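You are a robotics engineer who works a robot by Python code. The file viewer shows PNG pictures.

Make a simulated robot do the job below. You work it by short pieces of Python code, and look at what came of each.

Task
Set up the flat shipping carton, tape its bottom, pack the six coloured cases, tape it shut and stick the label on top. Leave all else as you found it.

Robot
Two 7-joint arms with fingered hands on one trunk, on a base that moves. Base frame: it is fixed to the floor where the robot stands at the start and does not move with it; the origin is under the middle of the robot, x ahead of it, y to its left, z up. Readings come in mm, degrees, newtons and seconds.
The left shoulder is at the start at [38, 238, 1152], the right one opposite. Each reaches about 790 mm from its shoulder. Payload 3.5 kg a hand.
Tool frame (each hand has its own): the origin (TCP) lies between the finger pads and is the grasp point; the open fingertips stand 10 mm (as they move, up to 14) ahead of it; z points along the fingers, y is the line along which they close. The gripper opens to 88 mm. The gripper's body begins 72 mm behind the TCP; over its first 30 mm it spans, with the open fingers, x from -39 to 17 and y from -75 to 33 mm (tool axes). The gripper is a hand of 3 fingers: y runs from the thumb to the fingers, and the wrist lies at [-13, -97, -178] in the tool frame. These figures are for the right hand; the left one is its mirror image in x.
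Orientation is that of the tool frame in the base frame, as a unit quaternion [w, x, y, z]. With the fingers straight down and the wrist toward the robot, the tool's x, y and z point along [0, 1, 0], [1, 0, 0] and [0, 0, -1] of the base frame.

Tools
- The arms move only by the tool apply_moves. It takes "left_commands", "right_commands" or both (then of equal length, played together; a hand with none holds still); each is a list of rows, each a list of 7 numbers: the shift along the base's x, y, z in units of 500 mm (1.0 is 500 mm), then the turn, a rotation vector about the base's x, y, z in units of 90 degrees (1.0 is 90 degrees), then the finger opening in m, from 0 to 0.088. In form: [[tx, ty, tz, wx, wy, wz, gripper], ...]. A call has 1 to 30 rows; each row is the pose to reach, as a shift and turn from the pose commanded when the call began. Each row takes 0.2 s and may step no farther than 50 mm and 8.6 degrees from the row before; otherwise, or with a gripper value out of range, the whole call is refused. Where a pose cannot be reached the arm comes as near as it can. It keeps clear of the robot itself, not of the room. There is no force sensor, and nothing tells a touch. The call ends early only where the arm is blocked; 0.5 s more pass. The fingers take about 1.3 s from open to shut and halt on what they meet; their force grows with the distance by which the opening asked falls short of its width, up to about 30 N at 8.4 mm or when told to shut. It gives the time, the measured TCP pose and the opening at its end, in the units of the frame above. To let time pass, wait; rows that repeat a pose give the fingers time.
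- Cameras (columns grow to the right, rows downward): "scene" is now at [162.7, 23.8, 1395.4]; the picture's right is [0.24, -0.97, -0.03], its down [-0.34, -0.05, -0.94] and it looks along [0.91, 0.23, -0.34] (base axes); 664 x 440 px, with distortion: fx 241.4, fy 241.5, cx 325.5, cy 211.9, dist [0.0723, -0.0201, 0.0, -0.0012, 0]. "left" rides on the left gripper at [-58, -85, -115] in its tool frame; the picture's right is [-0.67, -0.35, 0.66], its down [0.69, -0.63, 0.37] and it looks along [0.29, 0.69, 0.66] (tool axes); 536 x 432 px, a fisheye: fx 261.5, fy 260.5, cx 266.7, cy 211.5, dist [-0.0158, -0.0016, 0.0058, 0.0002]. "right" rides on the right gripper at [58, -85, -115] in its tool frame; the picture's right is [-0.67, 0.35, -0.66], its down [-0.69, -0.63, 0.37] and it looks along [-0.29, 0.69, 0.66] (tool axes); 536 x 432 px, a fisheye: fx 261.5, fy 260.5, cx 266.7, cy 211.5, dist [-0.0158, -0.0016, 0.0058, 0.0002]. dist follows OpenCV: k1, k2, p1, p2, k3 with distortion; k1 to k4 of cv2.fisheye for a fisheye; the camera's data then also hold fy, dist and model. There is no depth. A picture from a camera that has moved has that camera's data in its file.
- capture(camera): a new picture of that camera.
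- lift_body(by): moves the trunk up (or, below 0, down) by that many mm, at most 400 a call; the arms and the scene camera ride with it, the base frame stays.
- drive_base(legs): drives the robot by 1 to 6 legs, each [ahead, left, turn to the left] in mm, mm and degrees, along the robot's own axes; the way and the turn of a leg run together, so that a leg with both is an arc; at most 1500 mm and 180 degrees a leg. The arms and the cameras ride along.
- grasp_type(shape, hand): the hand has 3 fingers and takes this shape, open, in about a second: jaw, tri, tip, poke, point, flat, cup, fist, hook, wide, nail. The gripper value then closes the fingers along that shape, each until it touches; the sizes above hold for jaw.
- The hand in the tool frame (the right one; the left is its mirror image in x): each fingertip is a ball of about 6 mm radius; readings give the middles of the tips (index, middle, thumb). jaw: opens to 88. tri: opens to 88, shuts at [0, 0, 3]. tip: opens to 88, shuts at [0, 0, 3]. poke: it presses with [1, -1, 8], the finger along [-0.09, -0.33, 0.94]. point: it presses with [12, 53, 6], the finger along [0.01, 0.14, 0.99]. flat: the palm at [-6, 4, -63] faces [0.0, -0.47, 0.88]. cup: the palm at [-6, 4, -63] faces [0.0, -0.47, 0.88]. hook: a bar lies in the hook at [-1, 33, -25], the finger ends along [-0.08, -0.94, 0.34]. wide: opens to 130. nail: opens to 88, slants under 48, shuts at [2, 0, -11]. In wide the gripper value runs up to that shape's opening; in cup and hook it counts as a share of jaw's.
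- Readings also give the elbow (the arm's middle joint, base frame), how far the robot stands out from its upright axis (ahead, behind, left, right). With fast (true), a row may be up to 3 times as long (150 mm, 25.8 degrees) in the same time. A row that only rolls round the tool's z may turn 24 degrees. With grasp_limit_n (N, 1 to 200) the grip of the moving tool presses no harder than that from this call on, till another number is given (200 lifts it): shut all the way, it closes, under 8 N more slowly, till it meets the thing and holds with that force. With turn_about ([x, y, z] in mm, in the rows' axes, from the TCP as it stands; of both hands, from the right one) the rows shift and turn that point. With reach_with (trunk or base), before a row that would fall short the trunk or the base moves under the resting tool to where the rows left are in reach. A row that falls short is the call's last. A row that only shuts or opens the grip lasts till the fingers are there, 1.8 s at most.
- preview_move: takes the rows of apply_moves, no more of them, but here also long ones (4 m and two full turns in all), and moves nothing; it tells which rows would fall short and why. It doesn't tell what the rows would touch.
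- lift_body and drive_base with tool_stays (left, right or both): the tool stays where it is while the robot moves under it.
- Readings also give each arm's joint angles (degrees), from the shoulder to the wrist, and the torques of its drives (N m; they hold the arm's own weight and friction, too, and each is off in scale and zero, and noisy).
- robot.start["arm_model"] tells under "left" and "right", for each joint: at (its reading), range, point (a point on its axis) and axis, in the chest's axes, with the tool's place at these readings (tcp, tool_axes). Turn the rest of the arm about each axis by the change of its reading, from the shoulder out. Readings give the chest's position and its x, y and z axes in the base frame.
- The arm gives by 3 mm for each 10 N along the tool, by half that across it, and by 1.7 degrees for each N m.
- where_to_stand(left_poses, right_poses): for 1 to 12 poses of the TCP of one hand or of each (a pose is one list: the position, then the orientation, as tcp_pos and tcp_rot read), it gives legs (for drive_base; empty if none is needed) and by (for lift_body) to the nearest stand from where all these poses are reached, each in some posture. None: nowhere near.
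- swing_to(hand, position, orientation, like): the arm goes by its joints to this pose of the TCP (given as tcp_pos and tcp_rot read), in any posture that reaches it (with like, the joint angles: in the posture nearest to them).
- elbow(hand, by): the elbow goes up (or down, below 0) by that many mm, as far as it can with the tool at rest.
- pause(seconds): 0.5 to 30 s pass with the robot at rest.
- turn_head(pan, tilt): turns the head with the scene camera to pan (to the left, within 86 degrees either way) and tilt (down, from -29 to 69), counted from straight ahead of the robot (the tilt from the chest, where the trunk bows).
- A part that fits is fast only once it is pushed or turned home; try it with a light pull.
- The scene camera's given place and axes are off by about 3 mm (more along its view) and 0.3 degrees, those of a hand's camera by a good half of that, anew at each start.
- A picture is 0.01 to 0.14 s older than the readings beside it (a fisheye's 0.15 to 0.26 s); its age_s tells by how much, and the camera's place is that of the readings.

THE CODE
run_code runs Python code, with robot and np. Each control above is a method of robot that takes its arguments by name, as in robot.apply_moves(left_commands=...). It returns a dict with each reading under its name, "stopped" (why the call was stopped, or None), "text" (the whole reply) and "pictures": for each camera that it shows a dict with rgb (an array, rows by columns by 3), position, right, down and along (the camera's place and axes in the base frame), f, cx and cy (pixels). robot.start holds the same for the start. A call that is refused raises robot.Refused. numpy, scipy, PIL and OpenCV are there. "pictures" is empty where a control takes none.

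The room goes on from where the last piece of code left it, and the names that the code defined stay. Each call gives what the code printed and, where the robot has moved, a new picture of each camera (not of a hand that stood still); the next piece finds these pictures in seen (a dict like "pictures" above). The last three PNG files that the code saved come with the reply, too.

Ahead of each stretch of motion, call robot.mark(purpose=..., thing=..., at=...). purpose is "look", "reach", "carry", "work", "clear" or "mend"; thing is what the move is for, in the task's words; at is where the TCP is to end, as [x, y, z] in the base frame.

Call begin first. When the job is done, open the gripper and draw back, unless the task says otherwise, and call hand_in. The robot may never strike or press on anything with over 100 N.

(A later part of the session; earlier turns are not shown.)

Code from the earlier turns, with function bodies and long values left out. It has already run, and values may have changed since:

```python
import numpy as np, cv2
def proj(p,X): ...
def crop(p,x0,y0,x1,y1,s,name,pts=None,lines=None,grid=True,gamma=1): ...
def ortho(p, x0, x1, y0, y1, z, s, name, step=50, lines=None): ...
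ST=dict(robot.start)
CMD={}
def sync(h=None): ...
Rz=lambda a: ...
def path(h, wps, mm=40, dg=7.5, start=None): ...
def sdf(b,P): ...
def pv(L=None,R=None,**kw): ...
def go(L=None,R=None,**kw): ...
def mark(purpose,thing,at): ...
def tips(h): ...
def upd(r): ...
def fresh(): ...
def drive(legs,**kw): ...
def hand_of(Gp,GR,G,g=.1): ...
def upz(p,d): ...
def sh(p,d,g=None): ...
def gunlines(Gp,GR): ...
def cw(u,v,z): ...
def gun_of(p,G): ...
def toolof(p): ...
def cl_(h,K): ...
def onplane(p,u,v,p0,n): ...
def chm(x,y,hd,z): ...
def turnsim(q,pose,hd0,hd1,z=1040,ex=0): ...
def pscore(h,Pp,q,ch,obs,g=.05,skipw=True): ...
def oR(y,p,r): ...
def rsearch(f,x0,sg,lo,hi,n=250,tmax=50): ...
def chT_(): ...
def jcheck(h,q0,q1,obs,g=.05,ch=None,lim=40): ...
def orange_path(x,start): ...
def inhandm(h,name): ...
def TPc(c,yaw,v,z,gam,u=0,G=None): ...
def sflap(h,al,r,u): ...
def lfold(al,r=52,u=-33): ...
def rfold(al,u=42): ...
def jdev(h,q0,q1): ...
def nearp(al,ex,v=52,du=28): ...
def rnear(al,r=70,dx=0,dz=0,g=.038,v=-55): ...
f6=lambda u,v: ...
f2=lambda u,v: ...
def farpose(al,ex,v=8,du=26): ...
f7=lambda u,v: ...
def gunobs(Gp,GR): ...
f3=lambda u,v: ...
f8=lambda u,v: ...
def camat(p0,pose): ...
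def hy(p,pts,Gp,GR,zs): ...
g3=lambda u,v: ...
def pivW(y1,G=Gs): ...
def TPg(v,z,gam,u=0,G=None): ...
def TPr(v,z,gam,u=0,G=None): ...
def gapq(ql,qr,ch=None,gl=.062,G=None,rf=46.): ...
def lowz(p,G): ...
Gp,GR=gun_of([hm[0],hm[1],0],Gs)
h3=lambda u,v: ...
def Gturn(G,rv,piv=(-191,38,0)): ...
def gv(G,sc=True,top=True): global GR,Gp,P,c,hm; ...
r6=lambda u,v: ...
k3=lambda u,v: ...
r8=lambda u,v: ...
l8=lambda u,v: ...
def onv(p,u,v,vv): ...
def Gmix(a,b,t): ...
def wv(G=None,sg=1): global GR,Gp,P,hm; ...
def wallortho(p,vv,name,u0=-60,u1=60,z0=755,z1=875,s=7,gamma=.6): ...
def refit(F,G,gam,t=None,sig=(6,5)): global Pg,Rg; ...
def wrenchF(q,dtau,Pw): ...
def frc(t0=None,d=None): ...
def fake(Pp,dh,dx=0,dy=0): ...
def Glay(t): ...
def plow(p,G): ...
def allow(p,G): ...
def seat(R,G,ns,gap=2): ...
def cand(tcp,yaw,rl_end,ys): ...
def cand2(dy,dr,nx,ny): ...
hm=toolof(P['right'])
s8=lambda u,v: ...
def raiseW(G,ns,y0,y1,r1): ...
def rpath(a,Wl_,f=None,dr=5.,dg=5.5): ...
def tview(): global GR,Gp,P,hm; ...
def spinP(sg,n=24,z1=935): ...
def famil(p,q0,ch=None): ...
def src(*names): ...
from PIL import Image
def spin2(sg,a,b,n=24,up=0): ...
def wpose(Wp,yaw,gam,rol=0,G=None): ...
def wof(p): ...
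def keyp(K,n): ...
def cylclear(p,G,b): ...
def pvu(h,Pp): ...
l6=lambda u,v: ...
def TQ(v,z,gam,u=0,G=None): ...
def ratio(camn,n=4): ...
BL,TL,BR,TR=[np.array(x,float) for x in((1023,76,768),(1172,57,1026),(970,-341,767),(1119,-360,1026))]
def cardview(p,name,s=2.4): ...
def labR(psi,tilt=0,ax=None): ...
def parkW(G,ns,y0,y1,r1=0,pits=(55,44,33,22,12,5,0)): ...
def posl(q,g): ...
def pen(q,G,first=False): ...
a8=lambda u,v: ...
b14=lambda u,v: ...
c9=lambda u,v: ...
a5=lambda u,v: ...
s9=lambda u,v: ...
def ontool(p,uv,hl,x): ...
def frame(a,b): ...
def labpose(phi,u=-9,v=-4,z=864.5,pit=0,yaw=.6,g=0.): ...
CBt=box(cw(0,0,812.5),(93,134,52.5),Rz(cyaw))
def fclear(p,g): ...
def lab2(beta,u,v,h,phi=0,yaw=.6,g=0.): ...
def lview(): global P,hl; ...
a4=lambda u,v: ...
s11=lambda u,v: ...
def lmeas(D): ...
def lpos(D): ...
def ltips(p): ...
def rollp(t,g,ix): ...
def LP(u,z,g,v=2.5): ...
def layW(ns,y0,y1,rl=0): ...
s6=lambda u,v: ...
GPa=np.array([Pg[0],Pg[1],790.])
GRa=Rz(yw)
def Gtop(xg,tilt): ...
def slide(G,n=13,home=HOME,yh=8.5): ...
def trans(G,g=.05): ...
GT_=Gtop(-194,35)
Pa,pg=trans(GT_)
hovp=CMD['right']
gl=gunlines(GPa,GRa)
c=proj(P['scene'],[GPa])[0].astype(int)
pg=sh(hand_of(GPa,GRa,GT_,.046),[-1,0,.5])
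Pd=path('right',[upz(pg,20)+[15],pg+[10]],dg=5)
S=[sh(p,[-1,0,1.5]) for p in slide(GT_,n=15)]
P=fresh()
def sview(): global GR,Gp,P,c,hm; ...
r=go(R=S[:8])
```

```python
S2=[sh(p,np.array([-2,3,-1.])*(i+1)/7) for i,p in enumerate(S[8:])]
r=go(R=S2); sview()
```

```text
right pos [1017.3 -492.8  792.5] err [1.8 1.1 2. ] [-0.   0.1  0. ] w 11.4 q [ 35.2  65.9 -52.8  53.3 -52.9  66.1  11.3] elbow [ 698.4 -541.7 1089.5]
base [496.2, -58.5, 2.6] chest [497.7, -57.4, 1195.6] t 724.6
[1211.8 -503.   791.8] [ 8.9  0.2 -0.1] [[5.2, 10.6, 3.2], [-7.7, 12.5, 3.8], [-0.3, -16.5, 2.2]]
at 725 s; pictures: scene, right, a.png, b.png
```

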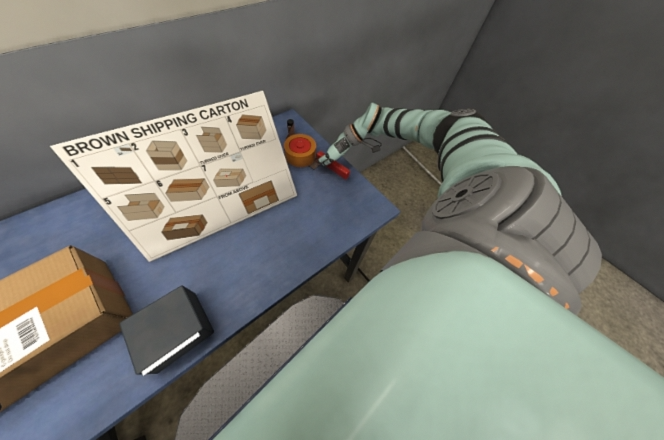

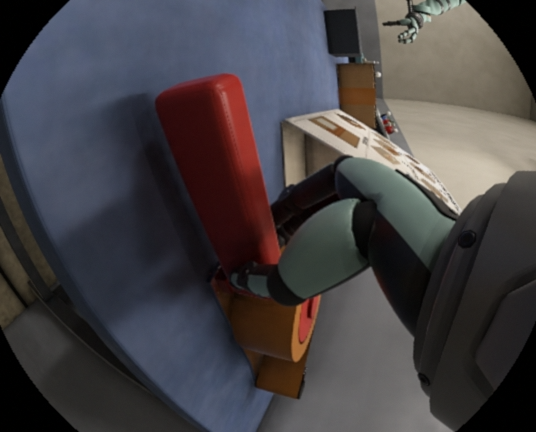

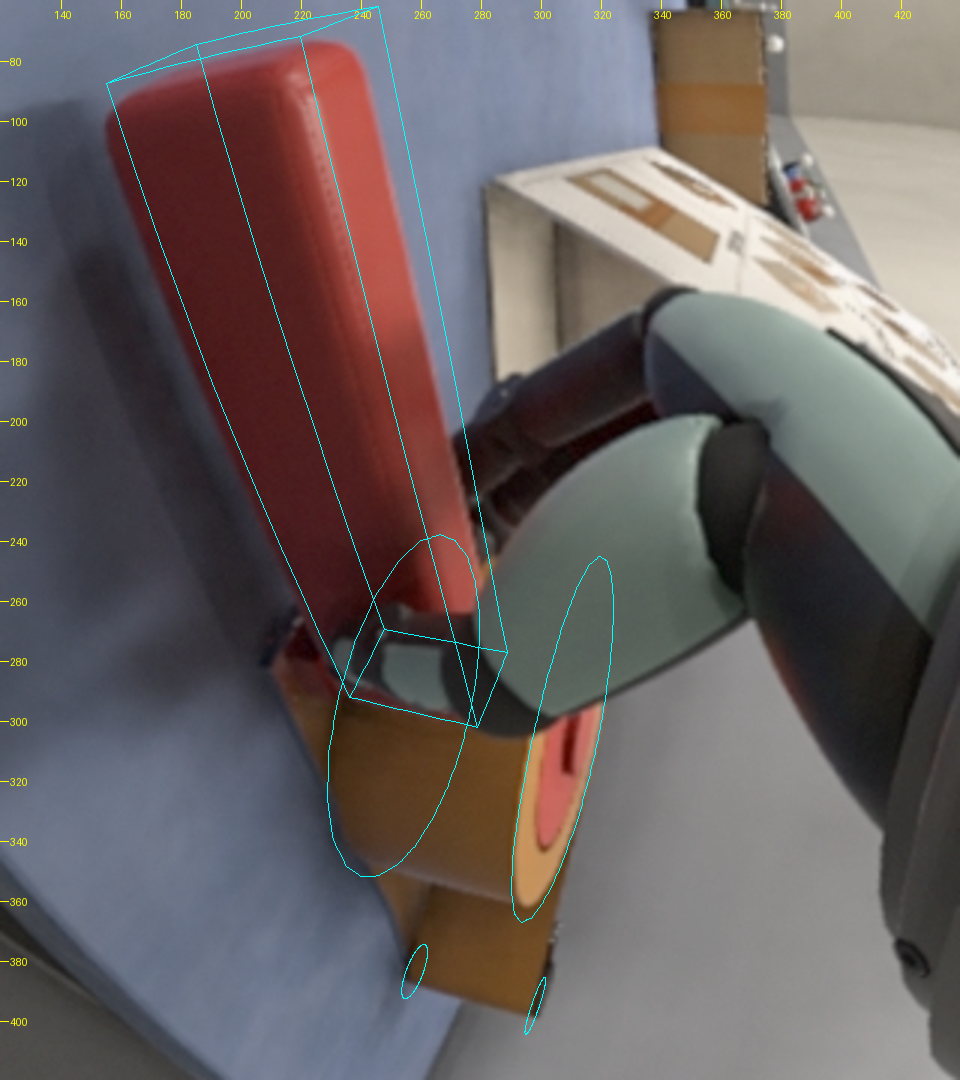

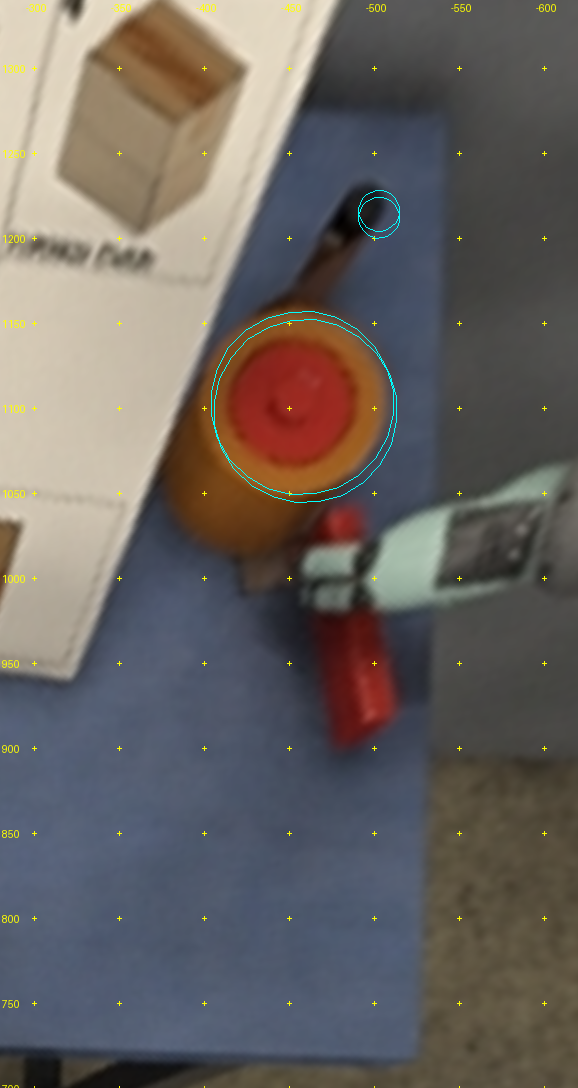

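```python
p0=CMD['right']; Rr=[np.array([770,-440,960.]),Rz(-25)*p0[1],.07]
mark('clear','tape gun',Rr[0])
Pq=[sh(p0,[0,0,0],.052)]; Pq+=path('right',[sh(p0,[-14,-2,42],.055)+[15],[p0[0]+[-90,5,120],Rz(-8)*p0[1],.065,36],Rr],start=Pq[0],mm=40)
r=go(R=Pq)
r=upd(robot.turn_head(pan=12,tilt=48)); P=fresh()
Image.fromarray(P['scene']['rgb']).resize((1328,880),Image.LANCZOS).save('/tmp/a.png')
c=proj(P['scene'],[cw(0,0,830)])[0].astype(int); crop(P['scene'],c[0]-65,c[1]-50,c[0]+65,c[1]+50,8,'/tmp/b.png',gamma=.7)
crop(P['left'],150,190,380,432,4,'/tmp/c.png',gamma=.7)
```

```text
right pos [ 770.  -440.3  962.8] err [ 0.  -0.3  2.8] [-0.1 -0.2  0.1] w 69.9 q [ 12.3 134.8 -71.7 141.6  62.6  34.5 -54.8] elbow [ 559.7 -529.9 1385. ]
base [496.1, -58.5, 2.6] chest [496.5, -58.8, 1196.9] t 729.0
at 731 s; pictures: scene, right, a.png, b.png, c.png
```

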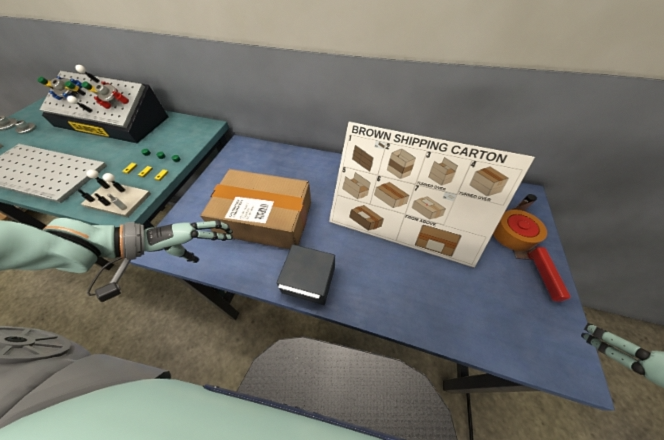

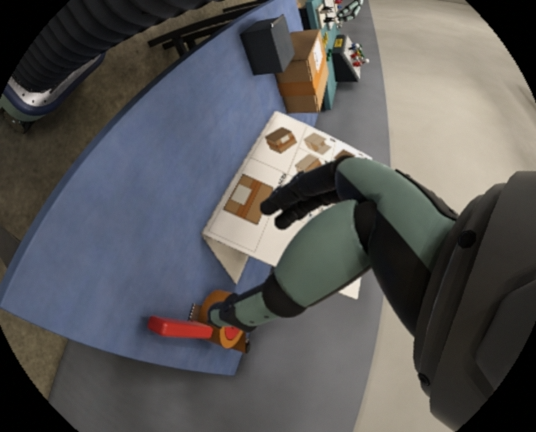

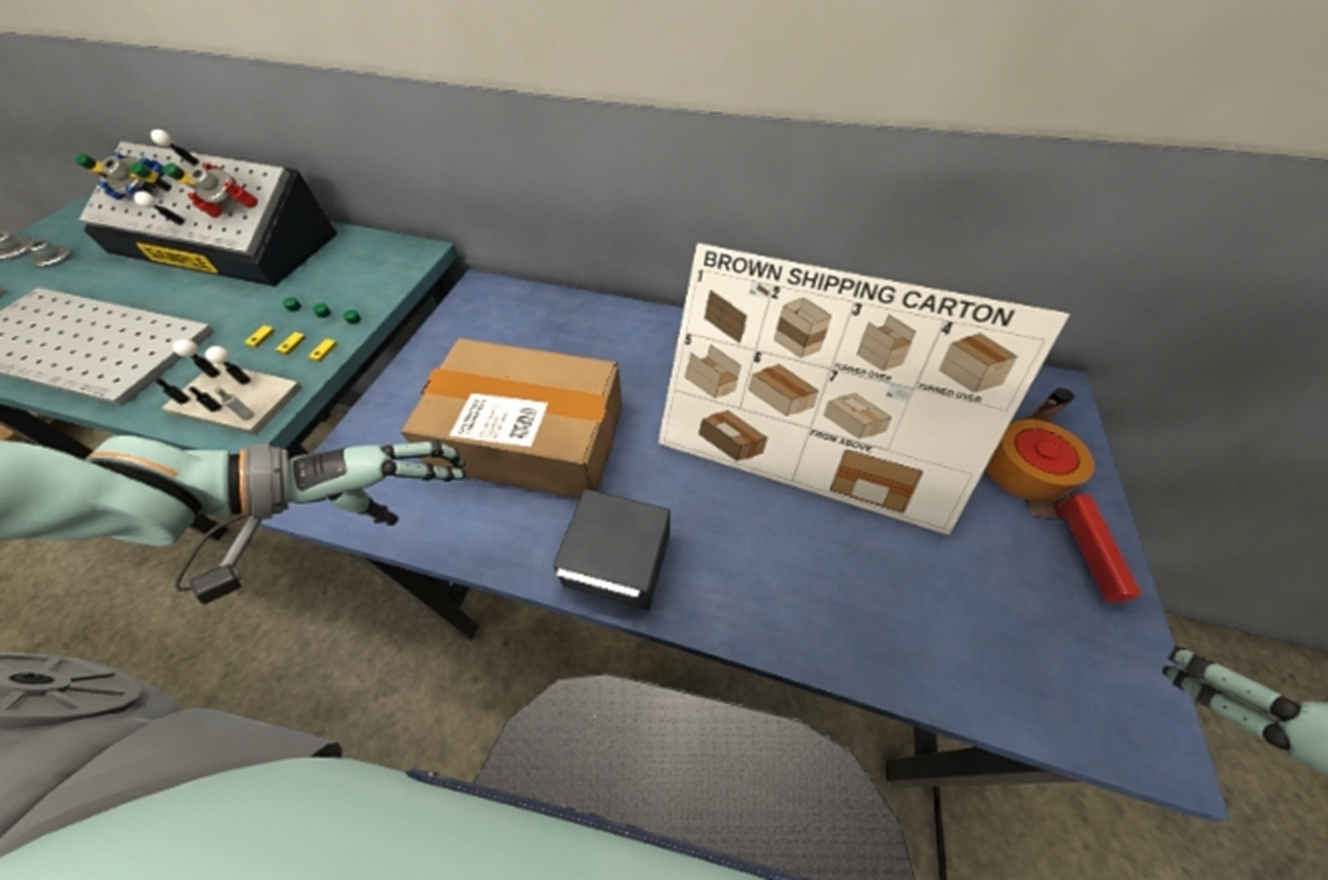

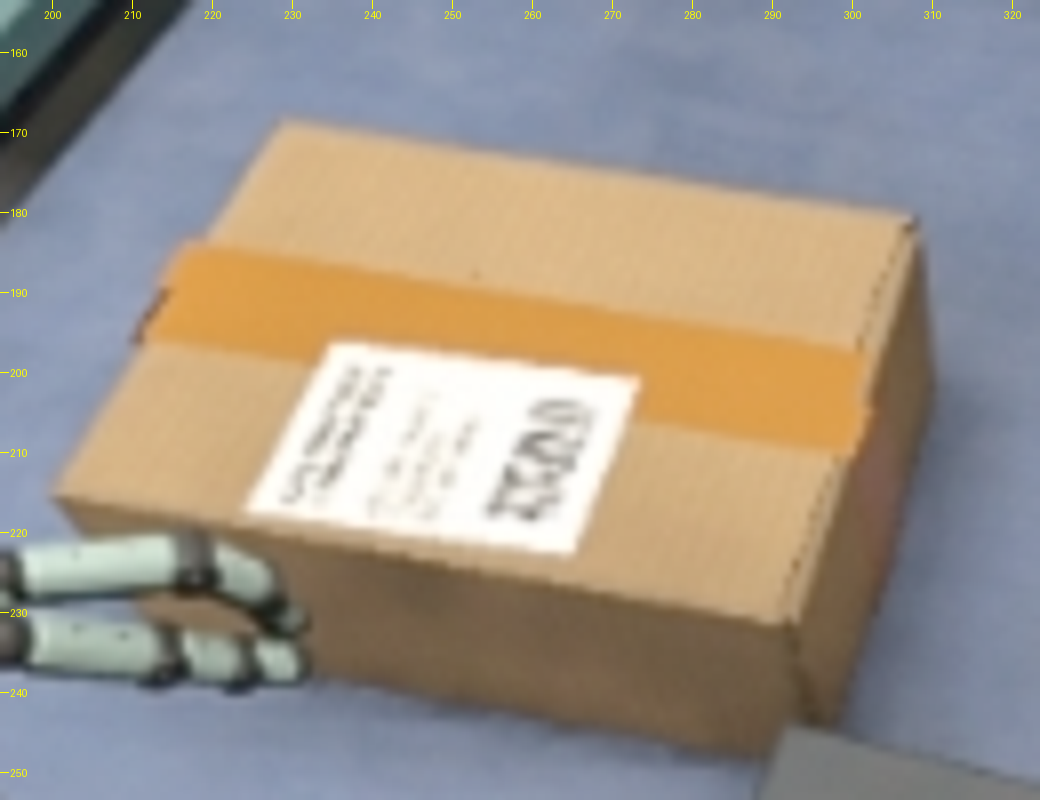

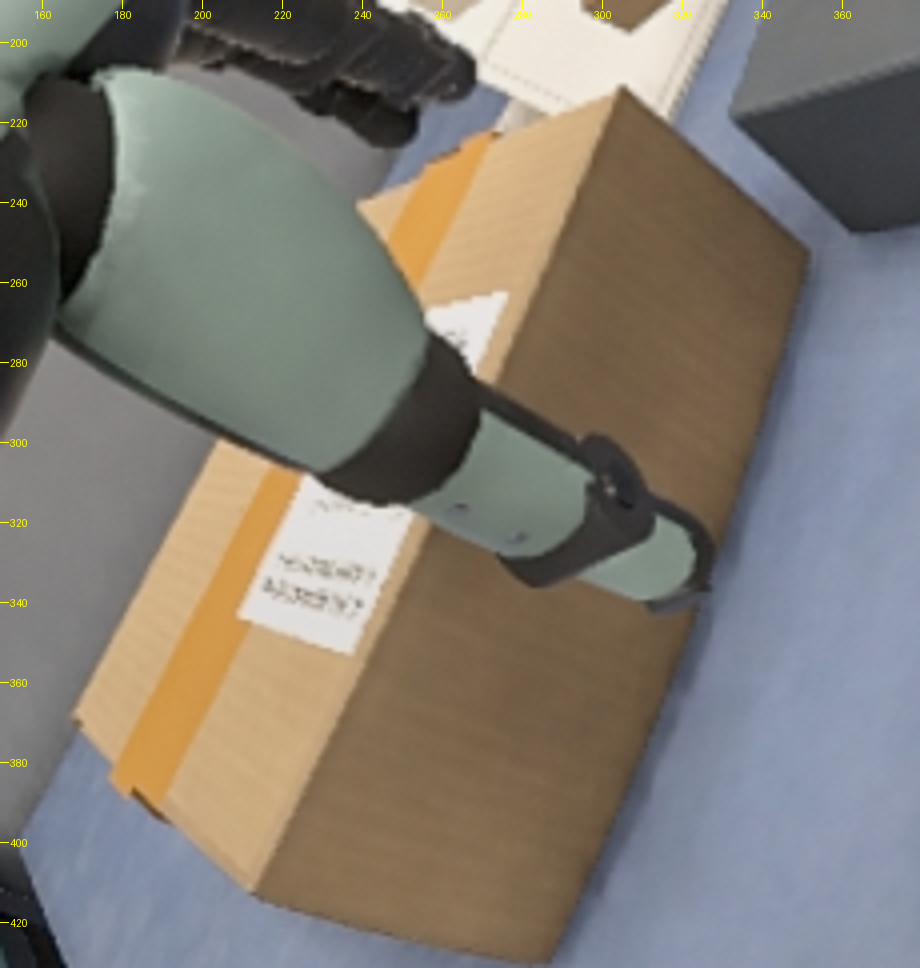

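```python
gl=gunlines(np.array([1216,-503,790.]),Rz(8)); dl=[[[779,141,832],[885,141,832],[885,23,832],[779,23,832],[779,141,832]],[BL,TL,TR,BR,BL]]
crop(P['scene'],260,110,600,320,3,'/tmp/a.png',gamma=.8,lines=gl+dl)
crop(P['right'],130,10,370,380,3,'/tmp/b.png',gamma=.7,lines=gl)
print(sdf(CBt,tips('left')).round(), ST['left_width'],ST['right_width'])
```

```text
[123. 117. 147.] 81.1 69.9
at 731 s; pictures: a.png, b.png
```

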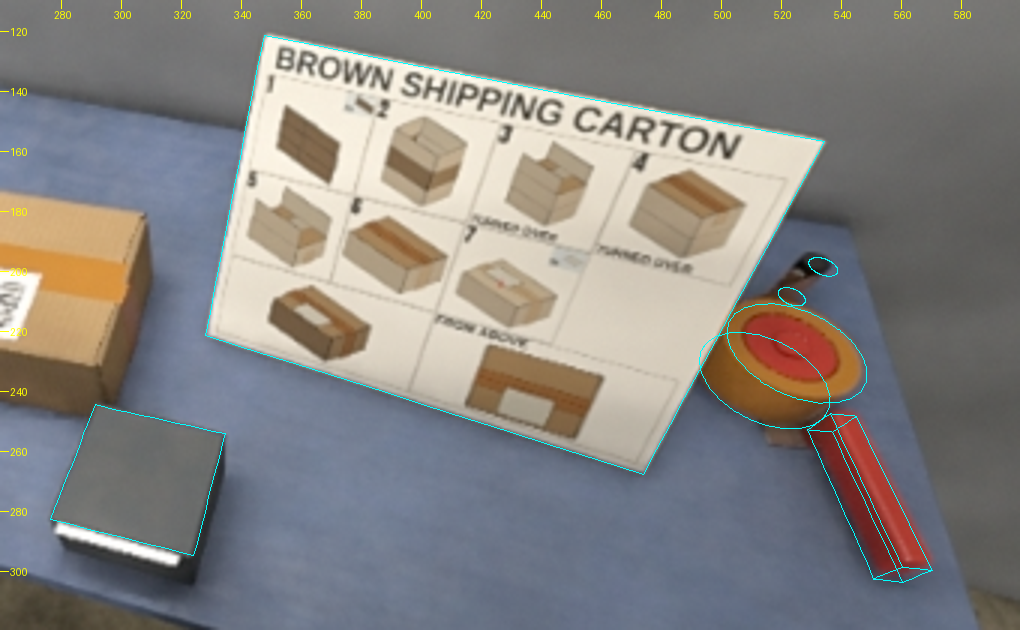

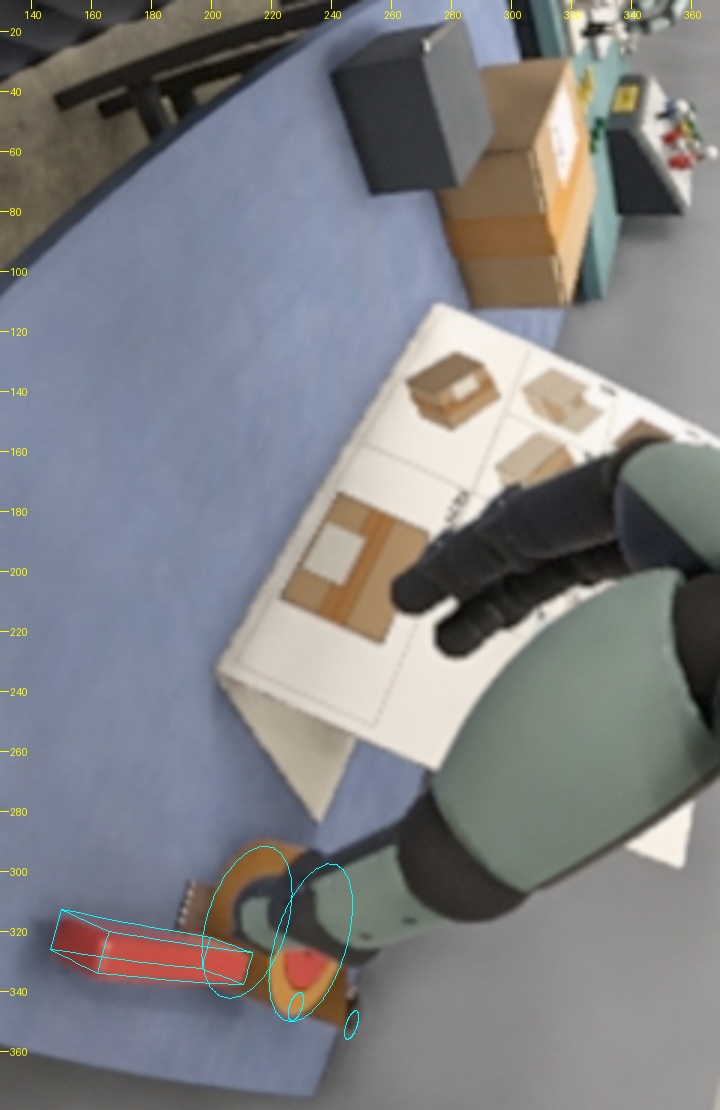

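Request:
hand_in()

```text
Handed in.
```

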